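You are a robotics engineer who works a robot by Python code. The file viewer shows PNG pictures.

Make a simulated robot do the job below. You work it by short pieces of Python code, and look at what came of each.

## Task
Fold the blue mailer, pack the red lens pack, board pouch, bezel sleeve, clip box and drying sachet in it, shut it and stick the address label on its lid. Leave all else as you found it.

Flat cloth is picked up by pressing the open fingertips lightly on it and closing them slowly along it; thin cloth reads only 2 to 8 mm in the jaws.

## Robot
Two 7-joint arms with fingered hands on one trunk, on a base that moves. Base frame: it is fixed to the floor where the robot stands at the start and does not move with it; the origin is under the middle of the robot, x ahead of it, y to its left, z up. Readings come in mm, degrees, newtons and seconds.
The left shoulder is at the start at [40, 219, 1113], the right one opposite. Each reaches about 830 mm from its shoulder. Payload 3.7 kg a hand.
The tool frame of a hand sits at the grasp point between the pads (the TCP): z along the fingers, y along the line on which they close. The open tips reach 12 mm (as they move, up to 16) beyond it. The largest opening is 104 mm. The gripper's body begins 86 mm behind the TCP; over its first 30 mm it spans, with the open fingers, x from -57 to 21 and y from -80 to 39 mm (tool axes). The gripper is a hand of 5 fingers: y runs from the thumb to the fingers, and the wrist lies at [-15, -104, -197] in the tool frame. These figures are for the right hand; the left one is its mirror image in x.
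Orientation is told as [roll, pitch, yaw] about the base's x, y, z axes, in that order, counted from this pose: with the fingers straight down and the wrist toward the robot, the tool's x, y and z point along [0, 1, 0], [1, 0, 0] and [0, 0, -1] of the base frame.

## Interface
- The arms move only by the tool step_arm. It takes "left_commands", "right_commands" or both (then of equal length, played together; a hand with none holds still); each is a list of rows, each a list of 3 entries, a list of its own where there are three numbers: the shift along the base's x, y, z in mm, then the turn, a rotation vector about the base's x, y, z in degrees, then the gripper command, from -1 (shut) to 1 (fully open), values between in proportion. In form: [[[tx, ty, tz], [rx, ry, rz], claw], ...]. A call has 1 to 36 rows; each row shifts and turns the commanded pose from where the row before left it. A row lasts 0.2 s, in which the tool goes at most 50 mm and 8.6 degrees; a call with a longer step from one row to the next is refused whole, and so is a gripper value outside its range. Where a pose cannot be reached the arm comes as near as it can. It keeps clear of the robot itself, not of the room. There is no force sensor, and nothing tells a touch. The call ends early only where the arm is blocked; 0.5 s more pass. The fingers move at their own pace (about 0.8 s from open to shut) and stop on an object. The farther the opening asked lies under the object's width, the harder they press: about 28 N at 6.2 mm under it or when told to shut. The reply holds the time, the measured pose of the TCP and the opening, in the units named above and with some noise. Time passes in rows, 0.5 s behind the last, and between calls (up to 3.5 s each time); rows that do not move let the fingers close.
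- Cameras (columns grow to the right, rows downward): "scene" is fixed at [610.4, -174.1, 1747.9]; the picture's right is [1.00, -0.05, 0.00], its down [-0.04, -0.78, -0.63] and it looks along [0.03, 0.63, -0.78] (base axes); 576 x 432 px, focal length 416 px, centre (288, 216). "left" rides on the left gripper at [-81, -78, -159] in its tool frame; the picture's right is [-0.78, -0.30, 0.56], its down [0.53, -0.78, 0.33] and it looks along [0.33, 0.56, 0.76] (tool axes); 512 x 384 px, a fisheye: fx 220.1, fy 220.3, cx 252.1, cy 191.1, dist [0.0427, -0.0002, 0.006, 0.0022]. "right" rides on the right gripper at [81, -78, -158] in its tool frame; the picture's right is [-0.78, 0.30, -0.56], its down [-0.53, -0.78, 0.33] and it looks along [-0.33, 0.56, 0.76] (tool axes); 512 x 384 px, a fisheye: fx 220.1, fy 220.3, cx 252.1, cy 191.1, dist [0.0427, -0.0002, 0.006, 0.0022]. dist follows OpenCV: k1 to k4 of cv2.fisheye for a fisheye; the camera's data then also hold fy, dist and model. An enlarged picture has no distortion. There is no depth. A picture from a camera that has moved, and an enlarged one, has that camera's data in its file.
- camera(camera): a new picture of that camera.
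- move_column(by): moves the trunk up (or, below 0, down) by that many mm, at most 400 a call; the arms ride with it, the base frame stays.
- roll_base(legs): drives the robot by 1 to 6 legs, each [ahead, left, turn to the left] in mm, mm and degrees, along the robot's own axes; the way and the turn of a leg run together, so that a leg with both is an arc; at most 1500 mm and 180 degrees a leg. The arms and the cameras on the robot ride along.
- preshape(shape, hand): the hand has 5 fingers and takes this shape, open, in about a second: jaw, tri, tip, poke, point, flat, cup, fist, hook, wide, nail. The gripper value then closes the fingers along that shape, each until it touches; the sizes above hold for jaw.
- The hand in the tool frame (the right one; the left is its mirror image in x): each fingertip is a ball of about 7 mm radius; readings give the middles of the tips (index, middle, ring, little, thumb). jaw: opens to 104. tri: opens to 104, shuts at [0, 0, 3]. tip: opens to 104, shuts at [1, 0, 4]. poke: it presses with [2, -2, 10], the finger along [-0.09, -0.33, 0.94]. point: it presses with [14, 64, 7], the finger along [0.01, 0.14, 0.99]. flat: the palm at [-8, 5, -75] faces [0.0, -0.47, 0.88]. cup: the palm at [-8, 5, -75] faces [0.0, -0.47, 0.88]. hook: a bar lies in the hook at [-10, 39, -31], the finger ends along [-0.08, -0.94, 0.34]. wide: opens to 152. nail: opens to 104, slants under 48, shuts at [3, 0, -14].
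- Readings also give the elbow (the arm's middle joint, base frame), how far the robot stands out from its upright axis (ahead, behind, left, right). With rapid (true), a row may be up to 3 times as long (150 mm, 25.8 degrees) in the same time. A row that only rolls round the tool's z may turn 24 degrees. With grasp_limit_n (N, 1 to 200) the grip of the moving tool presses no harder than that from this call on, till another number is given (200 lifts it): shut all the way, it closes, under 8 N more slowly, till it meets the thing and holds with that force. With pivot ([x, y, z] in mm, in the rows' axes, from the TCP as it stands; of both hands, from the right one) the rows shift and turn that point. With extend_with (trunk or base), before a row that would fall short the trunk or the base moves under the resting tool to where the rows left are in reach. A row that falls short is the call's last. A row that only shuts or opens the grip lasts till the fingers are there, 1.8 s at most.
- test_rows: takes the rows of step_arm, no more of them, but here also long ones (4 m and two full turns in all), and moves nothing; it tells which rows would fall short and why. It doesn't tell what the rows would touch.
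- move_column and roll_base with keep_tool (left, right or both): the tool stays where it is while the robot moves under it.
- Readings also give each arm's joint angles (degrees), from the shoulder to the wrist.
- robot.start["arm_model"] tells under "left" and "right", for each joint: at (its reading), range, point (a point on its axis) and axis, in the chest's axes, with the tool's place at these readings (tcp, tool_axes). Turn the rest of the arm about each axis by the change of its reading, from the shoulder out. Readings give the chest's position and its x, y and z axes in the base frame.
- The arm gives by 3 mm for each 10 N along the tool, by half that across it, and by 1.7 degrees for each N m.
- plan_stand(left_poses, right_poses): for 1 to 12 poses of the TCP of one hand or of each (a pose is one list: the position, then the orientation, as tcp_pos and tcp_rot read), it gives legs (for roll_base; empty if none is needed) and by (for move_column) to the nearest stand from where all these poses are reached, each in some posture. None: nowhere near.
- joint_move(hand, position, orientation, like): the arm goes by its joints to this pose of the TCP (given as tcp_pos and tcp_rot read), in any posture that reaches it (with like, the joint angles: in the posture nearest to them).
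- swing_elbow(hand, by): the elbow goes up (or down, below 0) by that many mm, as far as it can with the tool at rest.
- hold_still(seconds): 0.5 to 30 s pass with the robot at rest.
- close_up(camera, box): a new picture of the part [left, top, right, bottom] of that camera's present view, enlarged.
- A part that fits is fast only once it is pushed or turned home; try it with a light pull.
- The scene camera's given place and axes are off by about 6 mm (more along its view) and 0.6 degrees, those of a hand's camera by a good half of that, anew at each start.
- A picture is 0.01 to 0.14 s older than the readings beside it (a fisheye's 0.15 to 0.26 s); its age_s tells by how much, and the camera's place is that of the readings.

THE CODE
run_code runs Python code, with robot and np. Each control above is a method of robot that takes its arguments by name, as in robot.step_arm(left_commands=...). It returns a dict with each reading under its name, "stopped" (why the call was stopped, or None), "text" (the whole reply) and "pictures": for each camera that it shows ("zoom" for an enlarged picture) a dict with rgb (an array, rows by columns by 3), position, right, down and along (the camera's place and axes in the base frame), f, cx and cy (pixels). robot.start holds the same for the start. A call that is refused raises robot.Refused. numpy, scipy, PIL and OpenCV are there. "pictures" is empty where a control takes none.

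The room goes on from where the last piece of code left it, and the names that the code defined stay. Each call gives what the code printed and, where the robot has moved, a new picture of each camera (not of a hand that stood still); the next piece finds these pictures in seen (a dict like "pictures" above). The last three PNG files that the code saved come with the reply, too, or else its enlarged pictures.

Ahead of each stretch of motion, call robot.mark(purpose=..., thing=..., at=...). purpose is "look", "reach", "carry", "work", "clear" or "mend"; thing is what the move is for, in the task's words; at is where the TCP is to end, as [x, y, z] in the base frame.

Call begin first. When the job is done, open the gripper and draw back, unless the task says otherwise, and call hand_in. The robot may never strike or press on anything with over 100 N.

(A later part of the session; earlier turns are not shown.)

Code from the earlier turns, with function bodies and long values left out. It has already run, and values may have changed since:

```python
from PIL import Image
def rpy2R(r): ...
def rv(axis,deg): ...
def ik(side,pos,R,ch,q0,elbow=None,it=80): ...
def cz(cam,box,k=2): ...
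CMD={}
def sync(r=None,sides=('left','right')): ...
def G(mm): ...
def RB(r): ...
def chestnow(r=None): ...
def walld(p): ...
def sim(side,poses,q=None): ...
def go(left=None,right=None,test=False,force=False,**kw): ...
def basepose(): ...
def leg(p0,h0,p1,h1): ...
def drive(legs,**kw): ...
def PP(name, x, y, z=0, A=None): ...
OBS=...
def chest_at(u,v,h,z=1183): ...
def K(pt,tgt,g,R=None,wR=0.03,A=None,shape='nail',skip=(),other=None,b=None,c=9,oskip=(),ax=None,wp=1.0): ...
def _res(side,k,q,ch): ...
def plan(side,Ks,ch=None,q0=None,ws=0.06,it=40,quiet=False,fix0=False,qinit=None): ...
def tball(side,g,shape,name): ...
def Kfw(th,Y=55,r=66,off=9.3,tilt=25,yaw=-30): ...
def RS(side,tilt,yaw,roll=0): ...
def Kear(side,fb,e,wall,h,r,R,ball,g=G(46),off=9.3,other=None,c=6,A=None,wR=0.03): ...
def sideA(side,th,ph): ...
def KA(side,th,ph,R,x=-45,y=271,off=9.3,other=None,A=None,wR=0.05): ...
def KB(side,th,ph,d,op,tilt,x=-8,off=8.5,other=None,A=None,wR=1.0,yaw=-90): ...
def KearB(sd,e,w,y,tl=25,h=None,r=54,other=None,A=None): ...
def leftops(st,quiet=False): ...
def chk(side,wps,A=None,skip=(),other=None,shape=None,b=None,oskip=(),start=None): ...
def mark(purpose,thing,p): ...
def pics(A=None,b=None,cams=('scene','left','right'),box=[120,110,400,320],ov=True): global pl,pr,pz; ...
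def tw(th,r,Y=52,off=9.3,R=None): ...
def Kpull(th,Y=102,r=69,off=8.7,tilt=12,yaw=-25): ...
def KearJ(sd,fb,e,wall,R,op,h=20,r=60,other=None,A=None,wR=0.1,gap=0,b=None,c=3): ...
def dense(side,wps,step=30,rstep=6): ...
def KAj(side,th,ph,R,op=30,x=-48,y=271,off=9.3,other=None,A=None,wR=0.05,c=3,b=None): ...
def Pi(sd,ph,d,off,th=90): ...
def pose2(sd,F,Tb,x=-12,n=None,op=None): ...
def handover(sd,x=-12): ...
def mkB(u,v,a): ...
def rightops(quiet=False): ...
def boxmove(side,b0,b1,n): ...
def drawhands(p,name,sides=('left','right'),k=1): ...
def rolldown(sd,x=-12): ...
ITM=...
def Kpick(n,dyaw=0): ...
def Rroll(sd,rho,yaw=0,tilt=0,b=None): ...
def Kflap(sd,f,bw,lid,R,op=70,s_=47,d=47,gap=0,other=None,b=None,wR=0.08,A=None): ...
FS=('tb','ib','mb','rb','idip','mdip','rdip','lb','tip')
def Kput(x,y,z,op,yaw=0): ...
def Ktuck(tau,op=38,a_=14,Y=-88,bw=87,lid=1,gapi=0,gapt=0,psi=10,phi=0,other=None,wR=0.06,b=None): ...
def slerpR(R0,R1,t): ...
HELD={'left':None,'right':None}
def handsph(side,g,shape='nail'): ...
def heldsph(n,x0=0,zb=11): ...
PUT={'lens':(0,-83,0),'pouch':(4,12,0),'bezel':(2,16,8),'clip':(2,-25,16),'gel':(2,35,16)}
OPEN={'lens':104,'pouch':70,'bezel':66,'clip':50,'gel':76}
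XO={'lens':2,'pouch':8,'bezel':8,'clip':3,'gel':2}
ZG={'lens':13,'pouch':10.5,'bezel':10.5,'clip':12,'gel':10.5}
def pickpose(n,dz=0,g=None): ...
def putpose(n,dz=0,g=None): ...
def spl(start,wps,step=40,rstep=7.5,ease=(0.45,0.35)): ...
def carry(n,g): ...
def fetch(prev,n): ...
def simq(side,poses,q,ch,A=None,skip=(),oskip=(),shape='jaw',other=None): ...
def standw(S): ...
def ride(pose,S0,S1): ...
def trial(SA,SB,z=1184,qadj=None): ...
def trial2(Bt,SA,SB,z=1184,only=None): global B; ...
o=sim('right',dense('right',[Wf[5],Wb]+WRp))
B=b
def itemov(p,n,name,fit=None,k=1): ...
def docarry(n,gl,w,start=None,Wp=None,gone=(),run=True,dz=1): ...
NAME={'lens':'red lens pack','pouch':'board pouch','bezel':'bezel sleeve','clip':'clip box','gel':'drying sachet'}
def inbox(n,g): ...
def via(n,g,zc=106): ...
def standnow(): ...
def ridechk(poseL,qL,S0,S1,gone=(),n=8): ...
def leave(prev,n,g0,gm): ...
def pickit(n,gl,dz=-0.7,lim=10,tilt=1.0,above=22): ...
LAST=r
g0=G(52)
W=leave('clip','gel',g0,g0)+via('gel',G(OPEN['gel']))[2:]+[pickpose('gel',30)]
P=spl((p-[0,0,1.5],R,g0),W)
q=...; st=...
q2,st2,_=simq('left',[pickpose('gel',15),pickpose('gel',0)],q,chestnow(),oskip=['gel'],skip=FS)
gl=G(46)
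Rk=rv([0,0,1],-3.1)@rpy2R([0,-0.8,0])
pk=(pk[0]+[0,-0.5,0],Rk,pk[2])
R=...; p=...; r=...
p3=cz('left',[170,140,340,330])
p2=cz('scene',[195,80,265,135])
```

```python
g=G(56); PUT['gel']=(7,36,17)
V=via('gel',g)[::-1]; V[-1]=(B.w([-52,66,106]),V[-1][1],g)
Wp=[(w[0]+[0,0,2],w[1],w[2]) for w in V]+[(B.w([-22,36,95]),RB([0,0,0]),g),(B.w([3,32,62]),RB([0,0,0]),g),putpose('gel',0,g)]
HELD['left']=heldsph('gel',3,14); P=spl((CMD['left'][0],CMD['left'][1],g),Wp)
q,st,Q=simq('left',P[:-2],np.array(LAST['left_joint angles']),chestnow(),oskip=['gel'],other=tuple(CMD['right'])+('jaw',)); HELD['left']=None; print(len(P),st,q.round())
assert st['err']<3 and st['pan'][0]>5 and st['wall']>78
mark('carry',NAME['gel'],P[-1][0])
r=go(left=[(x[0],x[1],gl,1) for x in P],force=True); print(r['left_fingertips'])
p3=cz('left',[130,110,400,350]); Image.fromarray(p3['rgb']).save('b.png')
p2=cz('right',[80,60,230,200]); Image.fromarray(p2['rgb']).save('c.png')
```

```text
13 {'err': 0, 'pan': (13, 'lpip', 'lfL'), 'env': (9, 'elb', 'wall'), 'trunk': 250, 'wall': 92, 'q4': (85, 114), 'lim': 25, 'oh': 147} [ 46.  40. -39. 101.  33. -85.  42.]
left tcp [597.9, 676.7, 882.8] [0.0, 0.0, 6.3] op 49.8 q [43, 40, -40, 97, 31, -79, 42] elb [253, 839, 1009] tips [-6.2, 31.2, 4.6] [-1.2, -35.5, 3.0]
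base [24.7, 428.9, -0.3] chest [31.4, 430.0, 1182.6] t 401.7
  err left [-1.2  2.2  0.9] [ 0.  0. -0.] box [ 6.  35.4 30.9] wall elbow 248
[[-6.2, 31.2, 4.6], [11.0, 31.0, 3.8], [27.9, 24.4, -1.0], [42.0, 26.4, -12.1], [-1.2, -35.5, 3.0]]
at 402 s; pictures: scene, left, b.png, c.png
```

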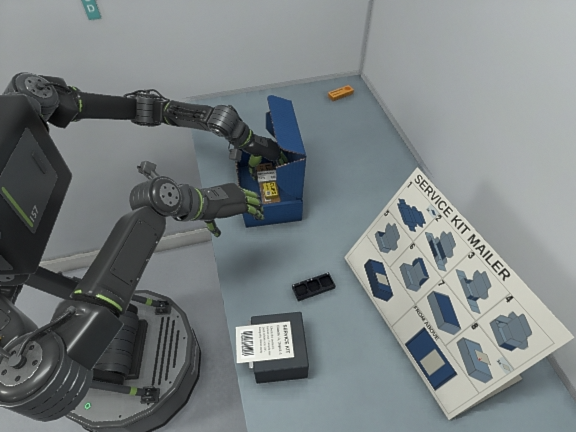

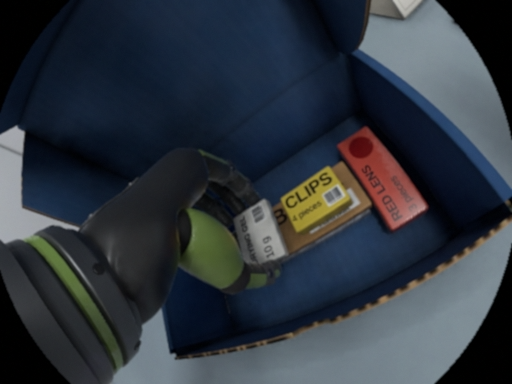

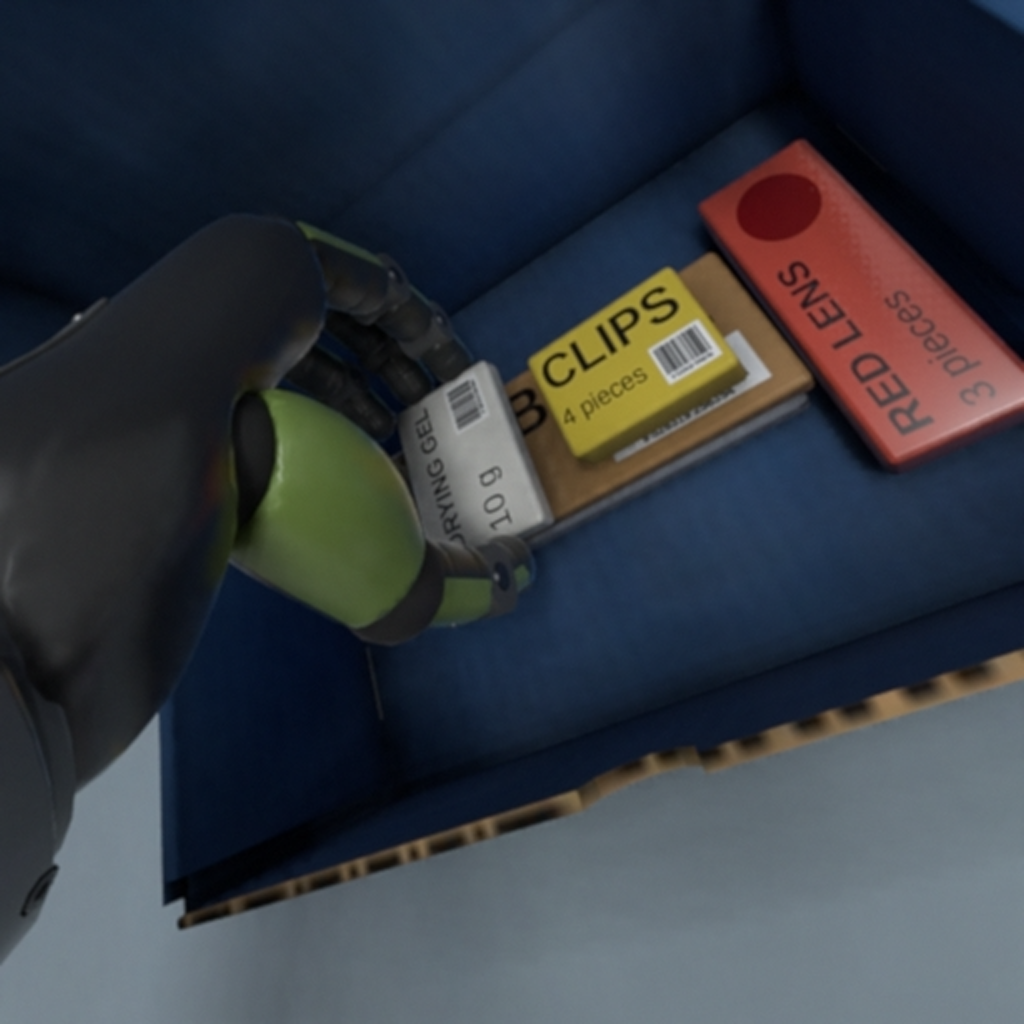

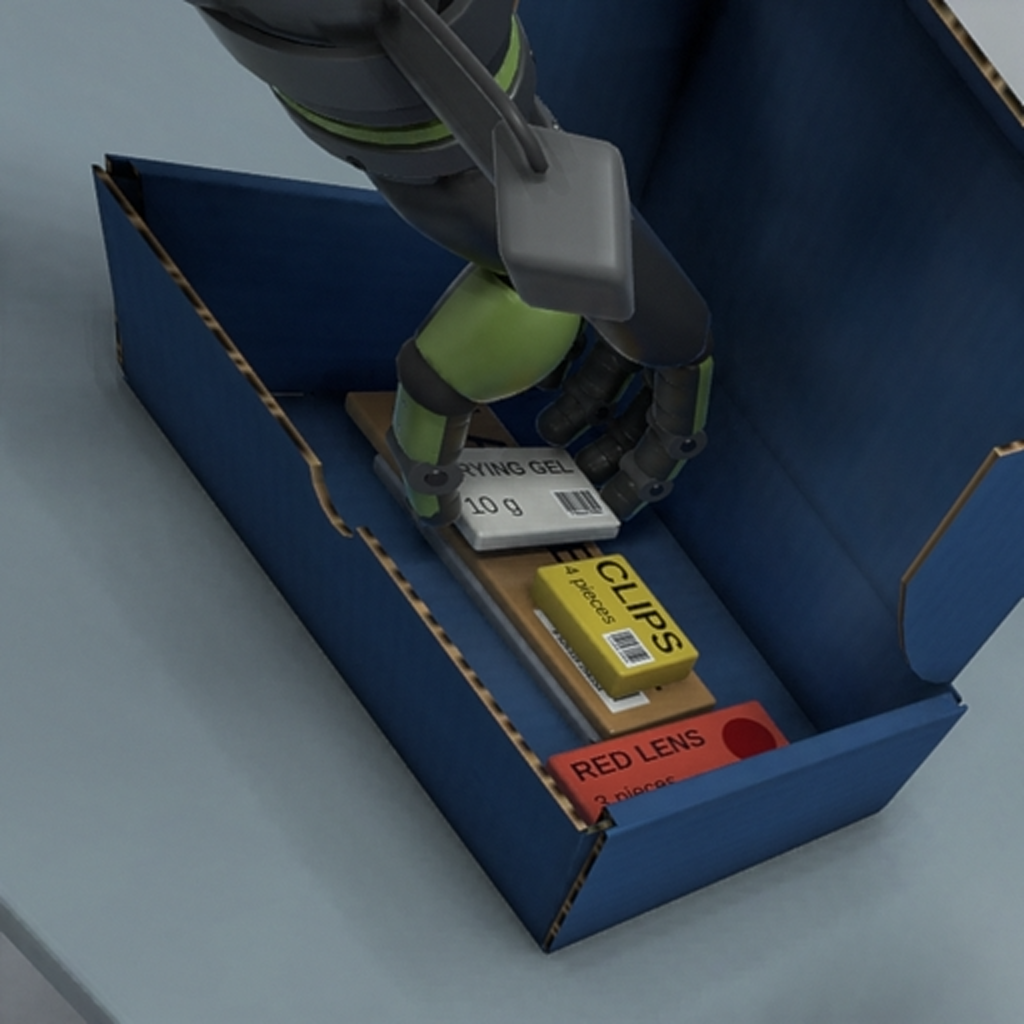

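```python
OBS.pop('gel',None); p,R,_=CMD['left']; g0=G(72)
mark('clear',NAME['gel'],p+[0,0,60])
r=go(left=[(p,R,g0,1)],quiet=True,grasp_limit_n=200)
YT=5; OPC=50
def Aof(al,tau,bw): return {'bw':bw,'lid':180-al-bw,'tuck':tau}
def Kthumb(al,tau,s,bw,tilt,gap=0,fing=None,yaw=14,other=None,wR=0.15,b=None):
    bb=b or B; AA=Aof(al,tau,bw); tb=tball('right',G(OPC),'jaw','tb'); pt=PP('tuck',303.5+s,YT,-10.8-gap,AA); ax=None; skip=('tb',)
    if fing is not None:
        mb=tball('right',G(OPC),'jaw','mb'); d=mb-tb; D=np.linalg.norm(d); c0=PP('lid',250,0,0,AA); no=PP('lid',250,0,-1,AA)-c0
        ax=[(d/D,bb.R@no,(10.5+fing-no@(pt-c0))/D,3)]; skip=('tb','mb','ib')
    return K(tb,bb.w(pt),G(OPC),bb.R@rpy2R([0,-tilt,yaw]),A=AA,shape='jaw',skip=skip,other=other,c=2,wR=wR,b=b,ax=ax)
def Kfing(al,tau,l,bw,tilt,yaw=14,other=None,press=0,b=None):
    bb=b or B; AA=Aof(al,tau,bw); mb=tball('right',G(OPC),'jaw','mb')
    return K(mb,bb.w(PP('lid',154.5+l,YT+3,-10.5+press,AA)),G(OPC),bb.R@rpy2R([0,-tilt,yaw]),A=AA,shape='jaw',skip=('mb','ib'),other=other,c=3,wR=0.4,b=b)
def Kstop(gap,al,tau,dz=0,dy=0,other=None,t=12,b=None):
    bb=b or B; AA=Aof(al,tau,86); ib=tball('left',G(84),'jaw','ib'); tb=tball('left',G(84),'jaw','tb'); d=tb-ib; D=np.linalg.norm(d)
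    return K(ib,bb.w([82.8+7+gap,-32+dy,48+dz]),G(84),bb.R@rv([0,1,0],t)@rpy2R([0,0,-90]),A=AA,shape='jaw',skip=('ib','tb'),other=other,c=6,wR=0.06,b=b,ax=[(d/D,bb.R[:,0],0.6/D,3)])
def closeK(o=None): return [Kthumb(90.5,63,45,86.5,28,gap=16),Kthumb(90.5,63,45,86.5,28),Kthumb(85,76,44,88,28),Kthumb(72,80,42,89,27),Kthumb(58,81,40,89,26),Kthumb(45,83,38,88,25,other=o),Kthumb(37,93,36,86,24,other=o),Kthumb(32,102,35,85.5,24,fing=0,other=o),Kthumb(27,102,35,85.5,20,fing=0,other=o),Kthumb(22,100,35,85.5,16,fing=0,other=o),Kfing(14,96,116,86,9,other=o),Kfing(6,91,119,86,3,other=o),Kfing(-1.5,86,122,86,-1,other=o)]
for SC in ((-340,5,-10),(-340,-20,-5)):
    ch=chest_at(*SC,1184); print(SC)
    Wc,Qc,c=plan('right',closeK(),ch=ch,q0=LAST['right_joint angles'])
    oth=tuple(Wc[5])+('jaw',)
    Ws,Qs,c=plan('left',[Kstop(14,58,81,dz=10,dy=30,other=tuple(Wc[4])+('jaw',)),Kstop(1,45,83,other=oth),Kstop(1,22,100,other=tuple(Wc[9])+('jaw',))],ch=ch,q0=[60,40,-40,50,60,-60,-20],ws=0.2)
```

```text
(-340, 5, -10)
tcp [80, 11, 286] z [0.47, 0.12, -0.87] y [0.85, 0.21, 0.49] q [101, -6, -89, 76, -139, 57, -110] e0 tip/tuck 21 lb/card 265 oh 1000
tcp [73, 11, 272] z [0.47, 0.12, -0.88] y [0.85, 0.21, 0.48] q [100, -6, -90, 78, -141, 58, -107] e0 tip/tuck 5 tip/table 263 oh 1000
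tcp [50, 11, 258] z [0.46, 0.11, -0.88] y [0.86, 0.21, 0.47] q [99, -4, -91, 84, -143, 61, -104] e0 tip/tuck 11 tip/table 250 oh 1000
tcp [16, 12, 238] z [0.44, 0.11, -0.89] y [0.87, 0.22, 0.45] q [99, -2, -92, 93, -144, 66, -99] e0 tip/tuck 16 tip/table 231 oh 1000
tcp [-15, 12, 212] z [0.42, 0.1, -0.9] y [0.87, 0.22, 0.43] q [97, -2, -94, 99, -146, 69, -95] e0 ib/tuck 16 tip/table 206 oh 1000
tcp [-34, 12, 181] z [0.39, 0.1, -0.92] y [0.89, 0.23, 0.4] q [95, -2, -97, 102, -148, 71, -92] e0 ib/lid 12 tip/table 176 oh 1000
tcp [-37, 12, 155] z [0.35, 0.09, -0.93] y [0.9, 0.24, 0.36] q [94, -2, -99, 101, -148, 70, -91] e0 ib/lid 7 tip/table 152 oh 1000
tcp [-35, 11, 136] z [0.23, 0.11, -0.97] y [0.95, 0.19, 0.25] q [93, -3, -99, 97, -140, 67, -93] e0 rb/lid 4 tip/table 138 oh 1000
tcp [-40, 12, 125] z [0.31, 0.07, -0.95] y [0.92, 0.22, 0.32] q [94, -4, -103, 99, -147, 69, -88] e0 rb/lid 5 tip/table 124 oh 1000
tcp [-44, 13, 114] z [0.4, 0.01, -0.92] y [0.89, 0.24, 0.39] q [95, -7, -108, 101, -152, 72, -84] e0 rb/lid 6 tip/table 110 oh 1000
tcp [-62, 11, 112] z [0.16, 0.04, -0.99] y [0.96, 0.24, 0.16] q [94, -4, -101, 98, -136, 69, -94] e0 rb/lid 5 tb/table 99 oh 1000
tcp [-69, 11, 100] z [0.05, 0.01, -1.0] y [0.97, 0.24, 0.06] q [93, -5, -100, 95, -129, 69, -99] e0 rb/lid 5 tb/table 91 oh 1000
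tcp [-74, 11, 87] z [-0.01, -0.0, -1.0] y [0.97, 0.24, -0.01] q [91, -6, -100, 92, -125, 69, -102] e0 rb/lid 4 tb/table 80 oh 1000
cost 10.4
tcp [108, 47, 64] z [-0.24, 0.08, -0.97] y [0.06, -0.99, -0.09] q [68, 27, -38, 39, 80, -96, -62] e0 idip/bw 16 mb/table 50 oh 66
tcp [95, 17, 51] z [-0.3, 0.01, -0.95] y [0.05, -1.0, -0.03] q [67, 24, -37, 35, 82, -96, -62] e0 tip/bw 5 rb/table 37 oh 67
tcp [95, 17, 50] z [-0.31, 0.0, -0.95] y [0.05, -1.0, -0.02] q [67, 24, -37, 34, 82, -96, -63] e0 idip/bw 5 rb/table 37 oh 52
cost 17.0
(-340, -20, -5)
tcp [80, 11, 286] z [0.47, 0.13, -0.87] y [0.85, 0.21, 0.49] q [101, -4, -90, 78, -140, 61, -107] e0 tip/tuck 21 lb/card 265 oh 1000
tcp [73, 11, 272] z [0.47, 0.12, -0.88] y [0.85, 0.21, 0.48] q [100, -4, -91, 80, -142, 62, -104] e0 tip/tuck 5 tip/table 263 oh 1000
tcp [50, 11, 258] z [0.46, 0.11, -0.88] y [0.86, 0.21, 0.47] q [100, -2, -92, 86, -143, 65, -101] e0 tip/tuck 11 tip/table 250 oh 1000
tcp [16, 12, 238] z [0.44, 0.11, -0.89] y [0.86, 0.22, 0.45] q [99, -1, -93, 94, -145, 70, -96] e0 tip/tuck 16 tip/table 231 oh 1000
tcp [-15, 12, 212] z [0.42, 0.1, -0.9] y [0.87, 0.22, 0.43] q [97, -1, -95, 100, -146, 74, -92] e0 ib/tuck 16 tip/table 206 oh 1000
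tcp [-34, 12, 181] z [0.39, 0.1, -0.92] y [0.89, 0.23, 0.4] q [95, -1, -97, 103, -148, 76, -89] e0 ib/lid 12 tip/table 176 oh 1000
tcp [-37, 12, 155] z [0.36, 0.09, -0.93] y [0.9, 0.23, 0.37] q [94, -2, -99, 102, -148, 74, -88] e0 ib/lid 7 tip/table 152 oh 1000
tcp [-35, 11, 136] z [0.23, 0.11, -0.97] y [0.95, 0.2, 0.25] q [92, -2, -98, 98, -141, 71, -90] e0 rb/lid 4 tip/table 138 oh 1000
tcp [-40, 12, 125] z [0.31, 0.07, -0.95] y [0.92, 0.22, 0.32] q [93, -3, -103, 100, -147, 73, -86] e0 rb/lid 5 tip/table 124 oh 1000
tcp [-44, 13, 114] z [0.39, 0.02, -0.92] y [0.89, 0.24, 0.39] q [94, -6, -107, 101, -152, 77, -82] e0 rb/lid 6 tip/table 110 oh 1000
tcp [-62, 11, 112] z [0.16, 0.04, -0.99] y [0.96, 0.24, 0.16] q [93, -3, -100, 99, -136, 73, -91] e0 rb/lid 5 tb/table 99 oh 1000
tcp [-69, 11, 100] z [0.05, 0.01, -1.0] y [0.97, 0.24, 0.06] q [92, -4, -99, 96, -130, 73, -96] e0 rb/lid 5 tb/table 91 oh 1000
tcp [-74, 11, 87] z [-0.01, -0.0, -1.0] y [0.97, 0.24, -0.01] q [90, -5, -99, 93, -127, 73, -99] e0 rb/lid 4 tb/table 80 oh 1000
cost 9.7
tcp [108, 47, 63] z [-0.18, 0.04, -0.98] y [0.06, -1.0, -0.05] q [70, 25, -44, 35, 85, -93, -68] e0 idip/bw 15 mb/table 51 oh 67
tcp [95, 17, 49] z [-0.25, -0.03, -0.97] y [0.05, -1.0, 0.02] q [69, 22, -43, 32, 88, -93, -68] e0 idip/bw 4 rb/table 39 oh 59
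tcp [95, 17, 48] z [-0.25, -0.05, -0.97] y [0.05, -1.0, 0.04] q [69, 22, -43, 31, 89, -92, -69] e0 idip/bw 4 rb/table 39 oh 42
cost 23.3
at 403 s; pictures: scene, left
```

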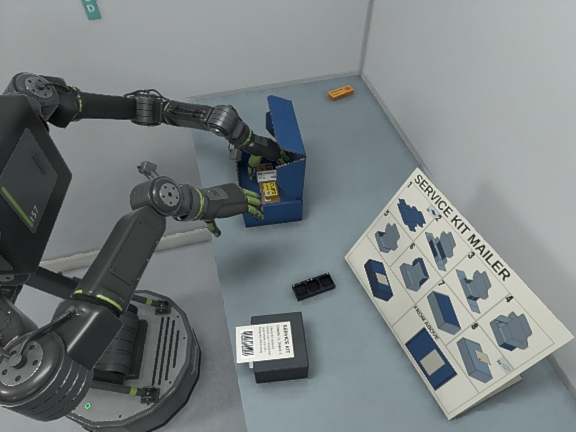

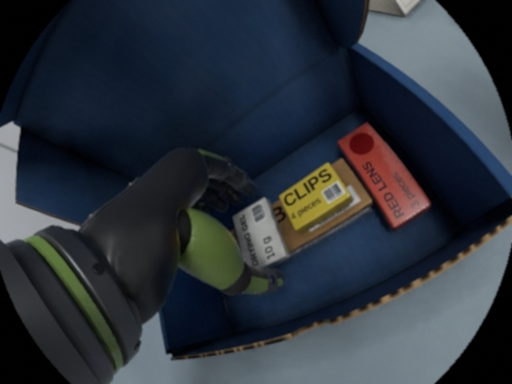

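```python
SA=standnow(); SC=np.array([-340,0,-9.5]); ch=chest_at(*SC,1184)
Wc,Qc,c=plan('right',closeK(),ch=ch,q0=LAST['right_joint angles'],quiet=True)
Ws,Qs,c=plan('left',[Kstop(16,58,81,dz=12,dy=40,other=tuple(Wc[4])+('jaw',)),Kstop(1,45,83,other=tuple(Wc[5])+('jaw',)),Kstop(1,22,100,other=tuple(Wc[9])+('jaw',))],ch=ch,q0=[60,40,-40,50,60,-60,-20],ws=0.2,quiet=True)
gS=G(84); preS=(B.w([118,235,92]),RB([0,0,-42]),gS)
M=ride(preS,SC,SA); print(B.l(M[0]))
p,R,_=CMD['left']
W=[(p+[0,0,24],R,g0),(B.w([0,33,70]),R,g0),(B.w([-24,38,96]),R,g0),(B.w([-56,68,108]),RB([0,0,-4]),g0),(B.w([-64,150,108]),RB([0,0,-14]),g0),M]
PLo=spl(CMD['left'],W)
q,st,_=simq('left',PLo[1:],np.array(LAST['left_joint angles']),chestnow(),other=tuple(CMD['right'])+('jaw',)); print(len(PLo),st,q.round())
ridechk(M,q,SA,SC)
# after the step
pR=ride(tuple(CMD['right']),SA,SC); print('R',B.l(pR[0]))
PR=spl(pR,[(B.w([-25,-165,278]),slerpR(pR[1],Wc[0][1],0.4),G(OPC)),(B.w([50,-55,306]),slerpR(pR[1],Wc[0][1],0.85),G(OPC)),Wc[0]])
qr,st,_=simq('right',PR,np.array(LAST['right_joint angles']),ch,other=preS+('jaw',)); print(len(PR),st,qr.round())
for i,w in enumerate(Wc[1:]):
    qr,e,_=ik('right',w[0],w[1],ch,qr,it=25); print(qr.round().astype(int).tolist(),round(e,1),end=' | ')
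print()
for al,tau,ps in ((90,63,(B.w([135,170,85]),slerpR(preS[1],Ws[0][1],0.4),gS)),(72,80,(B.w([135,120,75]),slerpR(preS[1],Ws[0][1],0.7),gS)),(58,81,Ws[0]),(45,83,Ws[1])):
    q,st,_=simq('left',[ps],q,ch,A=Aof(al,tau,88),skip=('ib','tb') if al<50 else ()); print(al,st,q.round())
```

```text
[ -5.7 239.7  92. ]
10 {'err': 0, 'pan': (11, 'lpip', 'lfL'), 'env': (44, 'elb', 'wall'), 'trunk': 252, 'wall': 127, 'q4': (78, 115), 'lim': 25, 'oh': 148} [ 41.  62. -24.  78.  81. -71. -27.]
  ride left (77, 'ib', 'sL') (36, 'elb', 'wall') wall 119 end T [325. 225.  95.]
  ride right (113, 'ib', 'lfR') (154, 'tb', 'stand') wall 787 end T [ 110. -229.  211.]
R [ -52.  -238.4  208.4]
10 {'err': 0, 'pan': (16, 'tb', 'tuck'), 'env': (183, 'tb', 'stand'), 'trunk': 196, 'wall': 552, 'q4': (76, 114), 'lim': 17, 'oh': 183} [ 101.   -6.  -90.   76. -139.   57. -109.]
[100, -6, -91, 78, -141, 58, -107] 0.0 | [99, -4, -91, 84, -143, 62, -103] 0.0 | [99, -3, -92, 93, -144, 66, -99] 0.0 | [97, -2, -94, 99, -146, 70, -95] 0.0 | [94, -2, -96, 102, -148, 72, -92] 0.0 | [92, -3, -98, 101, -148, 71, -92] 0.0 | [91, -3, -97, 97, -141, 69, -94] 0.0 | [90, -4, -100, 99, -148, 71, -91] 0.0 | [89, -6, -104, 101, -155, 75, -89] 0.0 | [90, -4, -98, 98, -138, 72, -96] 0.0 | [90, -5, -98, 95, -130, 71, -100] 0.0 | [89, -6, -98, 92, -127, 71, -103] 0.0 | 
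90 {'err': 0, 'pan': (63, 'imcp', 'lid'), 'env': (73, 'mb', 'table'), 'trunk': 280, 'wall': 193, 'q4': (58, 58), 'lim': 31, 'oh': 1000.0} [ 58.  47. -32.  58.  81. -84. -45.]
72 {'err': 0, 'pan': (45, 'cam', 'lid'), 'env': (61, 'mb', 'table'), 'trunk': 266, 'wall': 251, 'q4': (43, 43), 'lim': 25, 'oh': 1000.0} [ 66.  37. -37.  43.  81. -90. -58.]
58 {'err': 0, 'pan': (18, 'tb', 'bw'), 'env': (52, 'mb', 'table'), 'trunk': 251, 'wall': 297, 'q4': (38, 38), 'lim': 19, 'oh': 1000.0} [ 69.  29. -40.  38.  81. -96. -64.]
45 {'err': 0, 'pan': (7, 'idip', 'bw'), 'env': (37, 'rb', 'table'), 'trunk': 242, 'wall': 318, 'q4': (35, 35), 'lim': 20, 'oh': 1000.0} [ 67.  24. -39.  35.  84. -95. -63.]
at 403 s; pictures: none, as the robot has not moved
```

```python
mark('clear',NAME['gel'],M[0])
r=go(left=PLo)
mark('reach','blue mailer: lid, to shut it',Wc[0][0])
r,D,p0_,p1_=drive([leg(*basepose(),standw(SC),SC[2])]); LAST=r; sync(r); print(standnow())
L1=(B.w([135,165,85]),slerpR(preS[1],Ws[0][1],0.42),gS)
PR=spl(CMD['right'],[(B.w([-25,-165,280]),slerpR(CMD['right'][1],Wc[0][1],0.4),G(OPC)),(B.w([50,-55,310]),slerpR(CMD['right'][1],Wc[0][1],0.85),G(OPC)),(Wc[0][0]+[0,0,3],Wc[0][1],Wc[0][2])])
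r=go(right=PR,left=spl(CMD['left'],[L1],step=15,rstep=3.5))
pics(box=[200,75,360,235])
```

```text
left tcp [562.5, 880.0, 943.4] [0.1, 0.0, -26.6] op 84.5 q [40, 62, -24, 78, 81, -70, -27] elb [185, 922, 1078] tips [-6.3, 49.0, 4.4] [-0.3, -48.9, 2.7]
base [24.7, 428.9, -0.2] chest [30.7, 429.7, 1186.5] t 405.5
  err left [-1.2  1.5 -0.5] [ 0.1 -0.  -0.1] box [ -6.8 241.3  91.5] wall elbow 153
left tcp [685.4, 893.1, 942.3] [0.1, -0.1, -35.7] op 84.5 q [40, 62, -24, 78, 81, -70, -27] elb [322, 995, 1082] tips [-6.3, 49.0, 4.4] [-0.3, -48.9, 2.7]
right tcp [570.3, 403.4, 1060.2] [-0.2, -10.0, 24.2] op 73.2 q [99, 41, -91, 115, -116, 57, -130] elb [302, 76, 1229] tips [6.9, 42.8, 4.5] [-0.1, -42.9, 3.1]
base [89.7, 530.5, -9.5] chest [89.3, 533.3, 1186.6] t 407.4
  err left [-8.9  6.1 -1.6]
  err right [-6.3  5.4 -0.1]
[-333.6   -0.7   -9.5]
left tcp [713.0, 820.6, 936.4] [-4.5, 3.4, -54.2] op 84.5 q [57, 47, -31, 61, 80, -84, -43] elb [394, 930, 1076] tips [-6.3, 49.0, 4.4] [-0.3, -48.9, 2.7]
right tcp [674.6, 657.4, 1141.8] [0.6, -29.3, 20.3] op 50.1 q [101, -4, -89, 80, -139, 58, -108] elb [400, 300, 1249] tips [5.8, 32.4, 3.8] [-0.3, -33.0, 3.3]
base [89.6, 530.4, -9.5] chest [89.8, 533.8, 1186.6] t 410.4
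  err left [ 1.2  0.8 -0.5] [-0.  -0.3  0.1] box [136.3 165.7  84.5] wall elbow 187
  err right [ 0.3 -3.7  0.5] [ 0.1 -0.   0.1] box [ 80.1   7.7 289.9] wall elbow 187
at 410 s; pictures: scene, right, left, a.png, b.png, c.png
```

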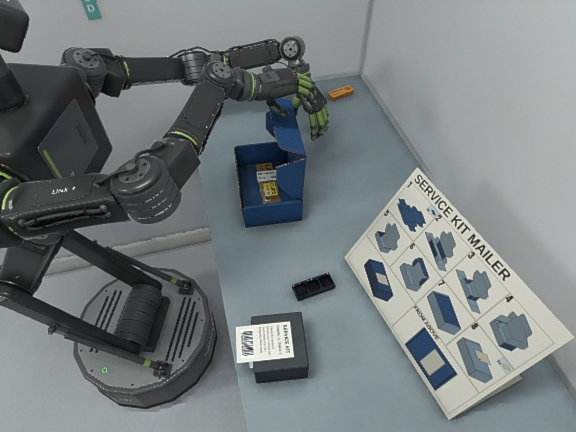

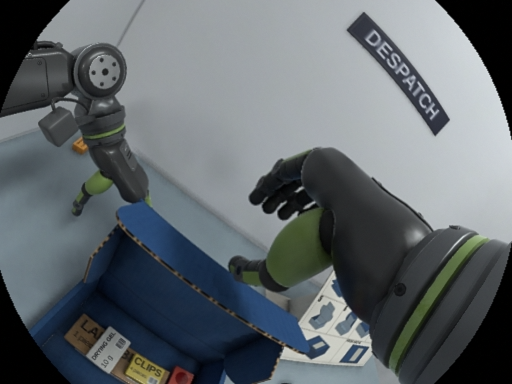

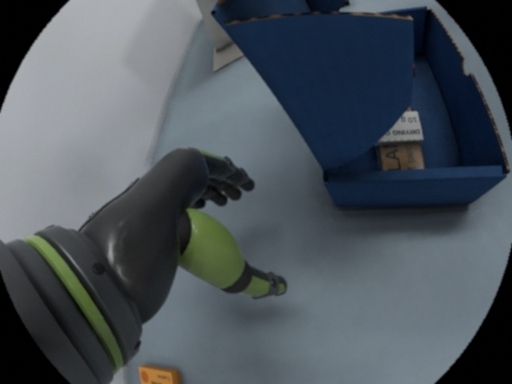

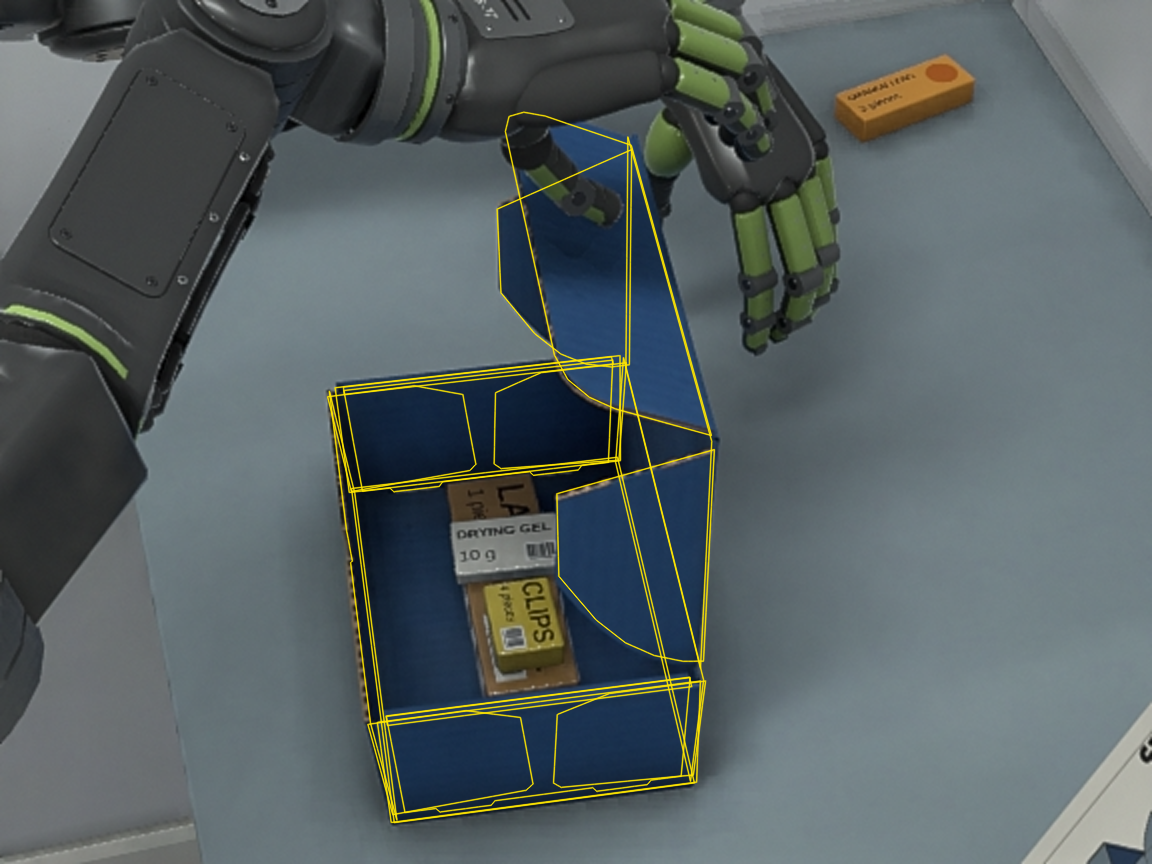

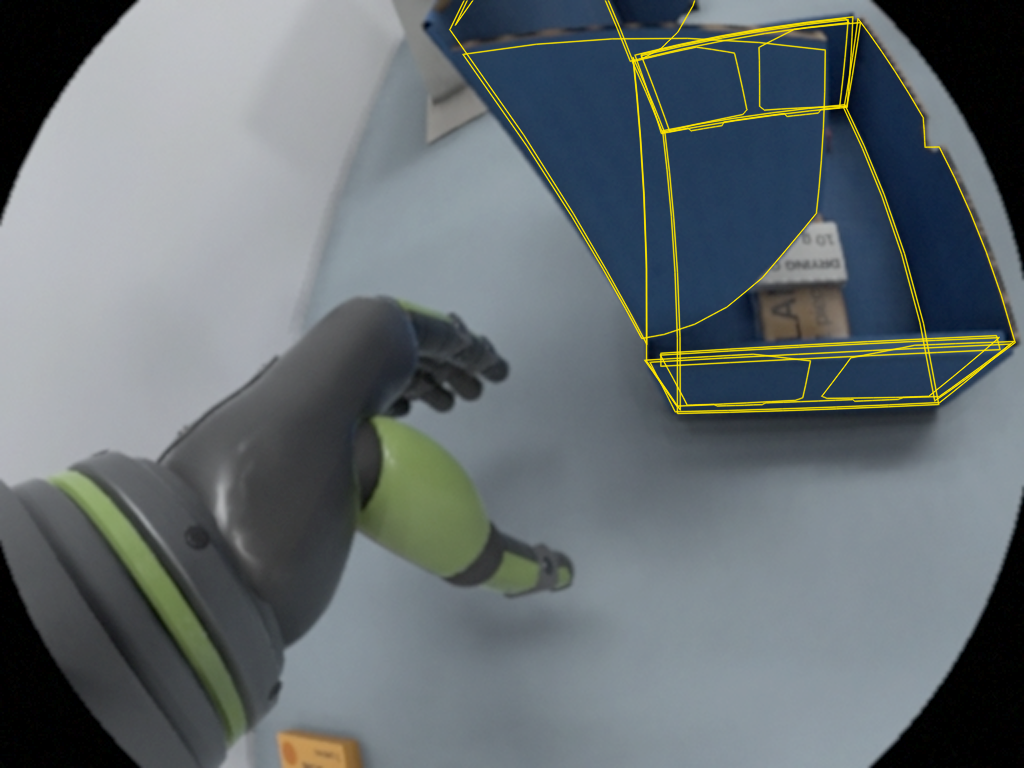

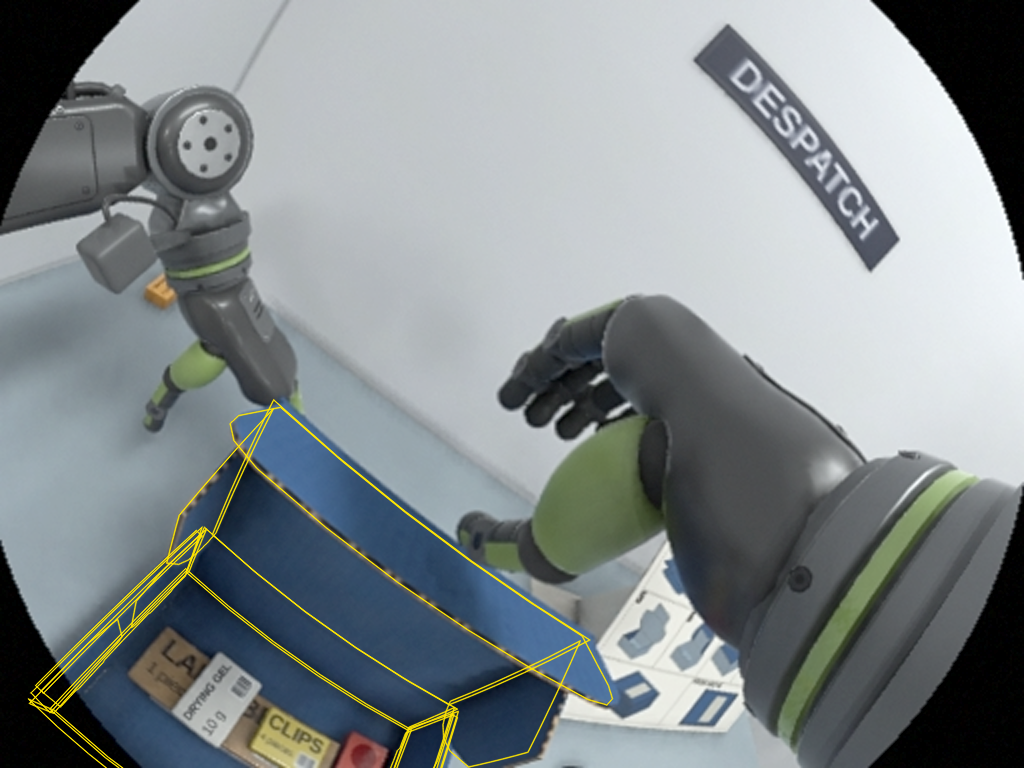

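```python
L2=(B.w([135,115,75]),slerpR(preS[1],Ws[0][1],0.72),gS)
mark('work','blue mailer: shut the lid',Wc[4][0])
r=go(right=[Wc[1]+(2,),Wc[2]+(3,),Wc[3]+(3,),Wc[4]+(3,)],left=[(None,None,None,5),L2+(6,)])
pics(A=Aof(58,81,89),box=[200,75,360,235])
```

```text
left tcp [718.6, 769.6, 926.9] [-8.8, 5.3, -67.7] op 84.5 q [65, 36, -36, 46, 80, -91, -56] elb [433, 879, 1092] tips [-6.3, 49.0, 4.4] [-0.3, -48.9, 2.7]
right tcp [578.9, 648.5, 1064.1] [-0.2, -25.5, 20.5] op 51.5 q [97, 0, -94, 102, -147, 72, -94] elb [405, 277, 1223] tips [5.8, 32.4, 3.8] [0.3, -34.2, 3.0]
base [89.6, 530.4, -9.5] chest [89.4, 533.0, 1186.6] t 413.1
  err left [ 1.3 -0.5  0. ] [0.1 0.1 0.1] box [136.2 114.4  75. ] wall elbow 246
  err right [-1.1 -2.6  0.4] [-0.  -0.1 -0.2] box [-16.    9.4 212.2] wall elbow 246
at 413 s; pictures: scene, right, left, a.png, b.png, c.png
```

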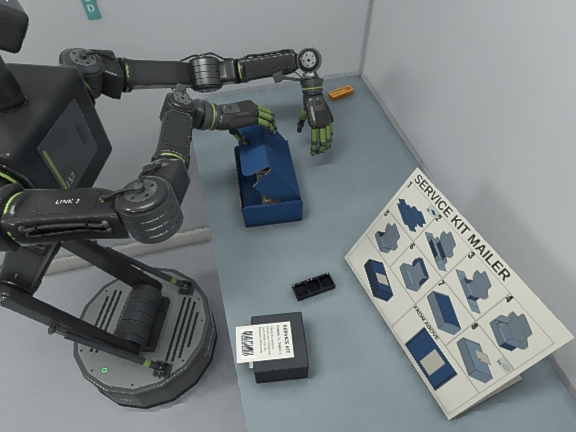

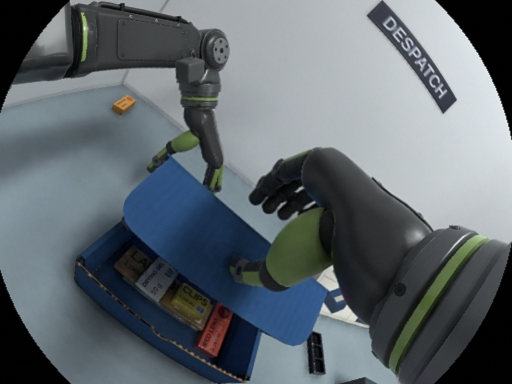

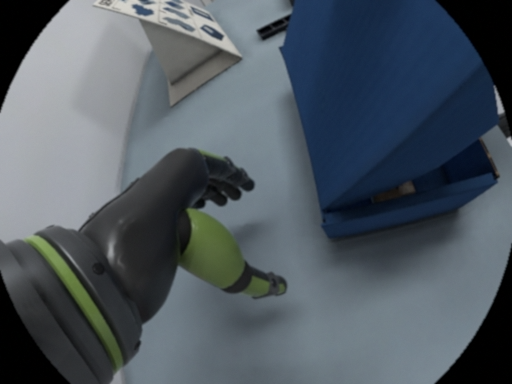

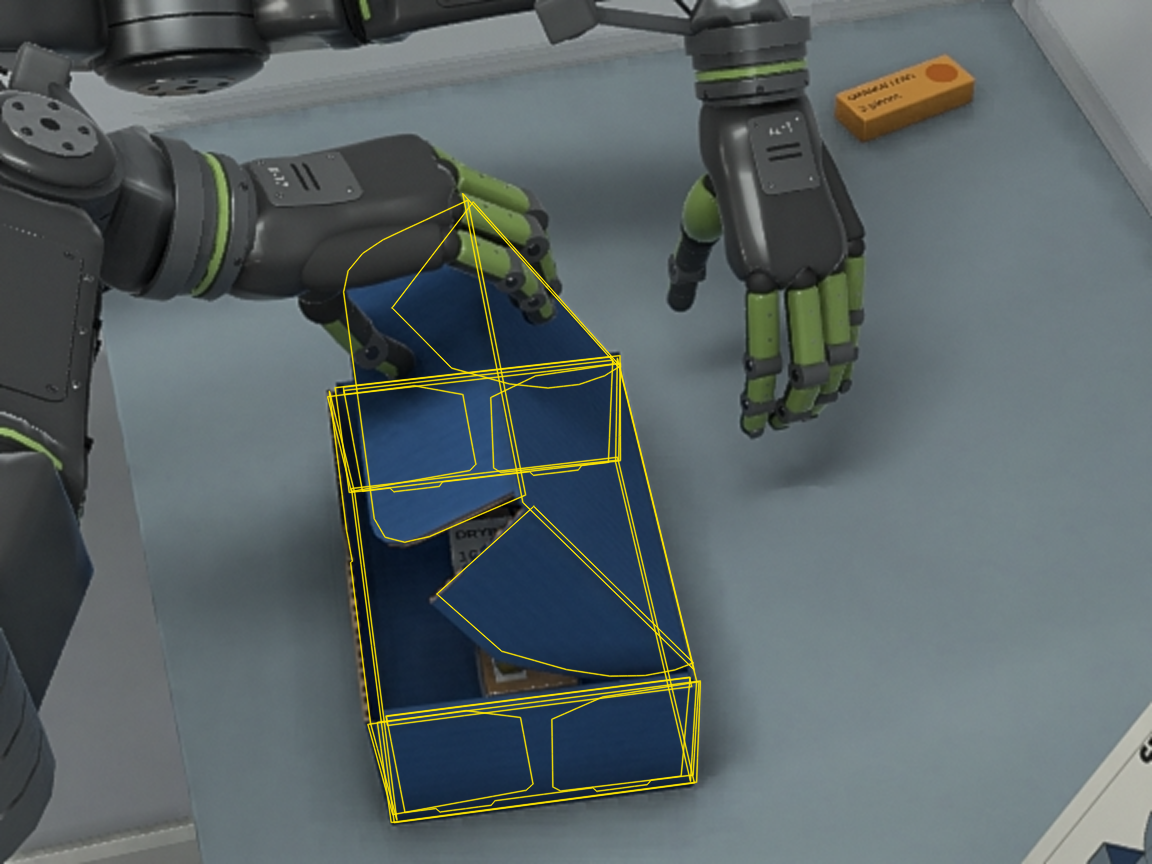

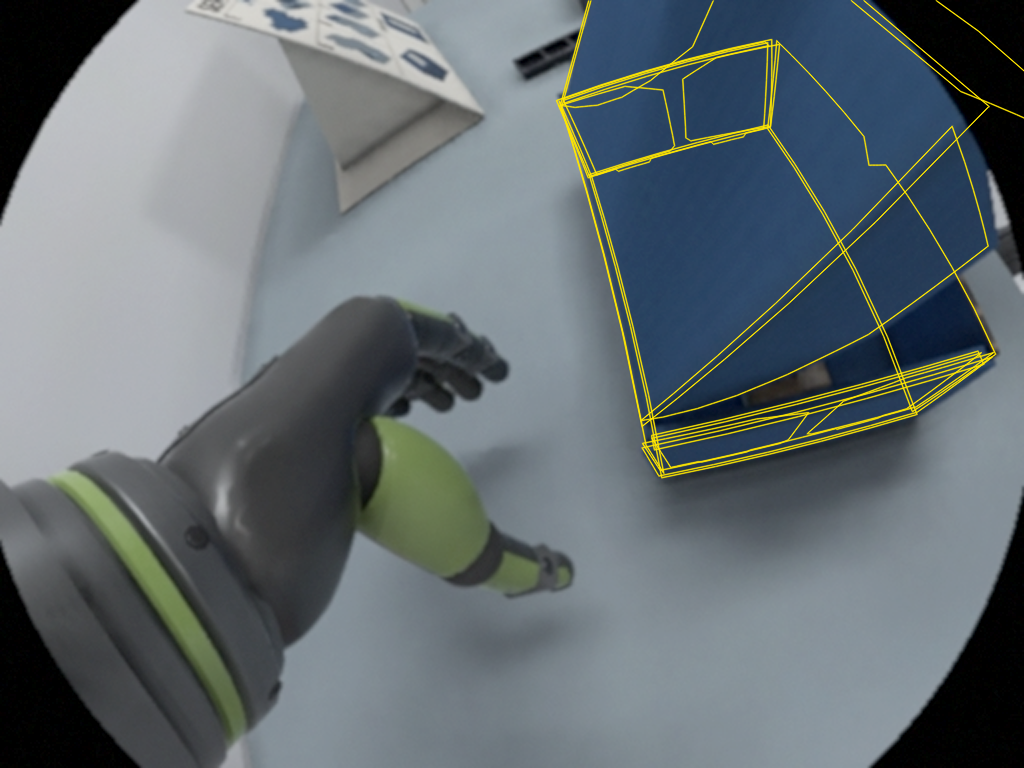

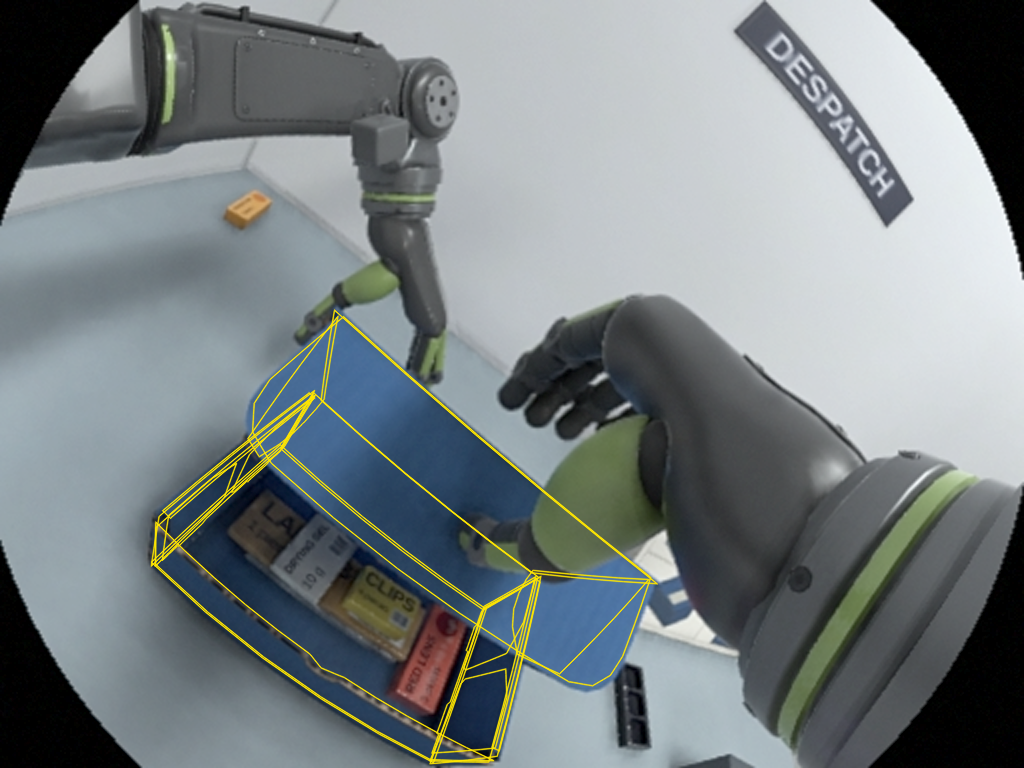

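```python
mark('work','blue mailer: shut the lid',Wc[5][0])
PL=spl(CMD['left'],[Ws[0],Ws[1]],step=26,rstep=5,ease=(0.5,0.25))
chk('left',PL,A=Aof(50,83,88),other=tuple(Wc[5])+('jaw',))
r=go(right=[Wc[5]+(4,)],left=PL)
pics(A=Aof(45,83,88),box=[200,75,360,235])
```

```text
l 0 [132, 108, 75] (45.8, 'tb', 'sL') (60.7, 'mb', 'table') 123
  l 1 [126, 96, 74] (37.2, 'tb', 'sL') (59.4, 'mb', 'table') 116
  l 2 [119, 78, 71] (26.3, 'tb', 'bw') (56.4, 'mb', 'table') 105
  l 3 [110, 57, 67] (18.4, 'tb', 'bw') (51.9, 'mb', 'table') 89
  l 4 [102, 37, 60] (10.8, 'tb', 'bw') (45.7, 'rb', 'table') 76
  l 5 [97, 22, 53] (5.7, 'ib', 'bw') (39.6, 'rb', 'table') 70
  l 6 [95, 17, 51] (4.1, 'ib', 'bw') (37.4, 'rb', 'table') 67
left tcp [688.6, 669.9, 902.2] [-17.6, 1.6, -80.8] op 84.5 q [66, 24, -37, 38, 82, -96, -61] elb [452, 814, 1079] tips [-6.3, 49.0, 4.4] [-0.3, -48.9, 2.7]
right tcp [558.6, 648.4, 1033.1] [-0.4, -23.5, 21.0] op 50.3 q [94, 0, -96, 105, -149, 73, -91] elb [402, 280, 1210] tips [5.8, 32.4, 3.8] [-0.1, -33.2, 4.1]
base [89.6, 530.4, -9.5] chest [89.2, 532.8, 1186.6] t 415.0
  err left [ 0.3  1.4 -0.7] [-0.1  0.1 -0.2] box [95.4 18.6 50.3] wall elbow 313
  err right [-1.7 -0.8  0.3] [-0.2  0.1 -0.1] box [-36.2  11.6 181.2] wall elbow 313
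at 415 s; pictures: scene, right, left, a.png, b.png, c.png
```

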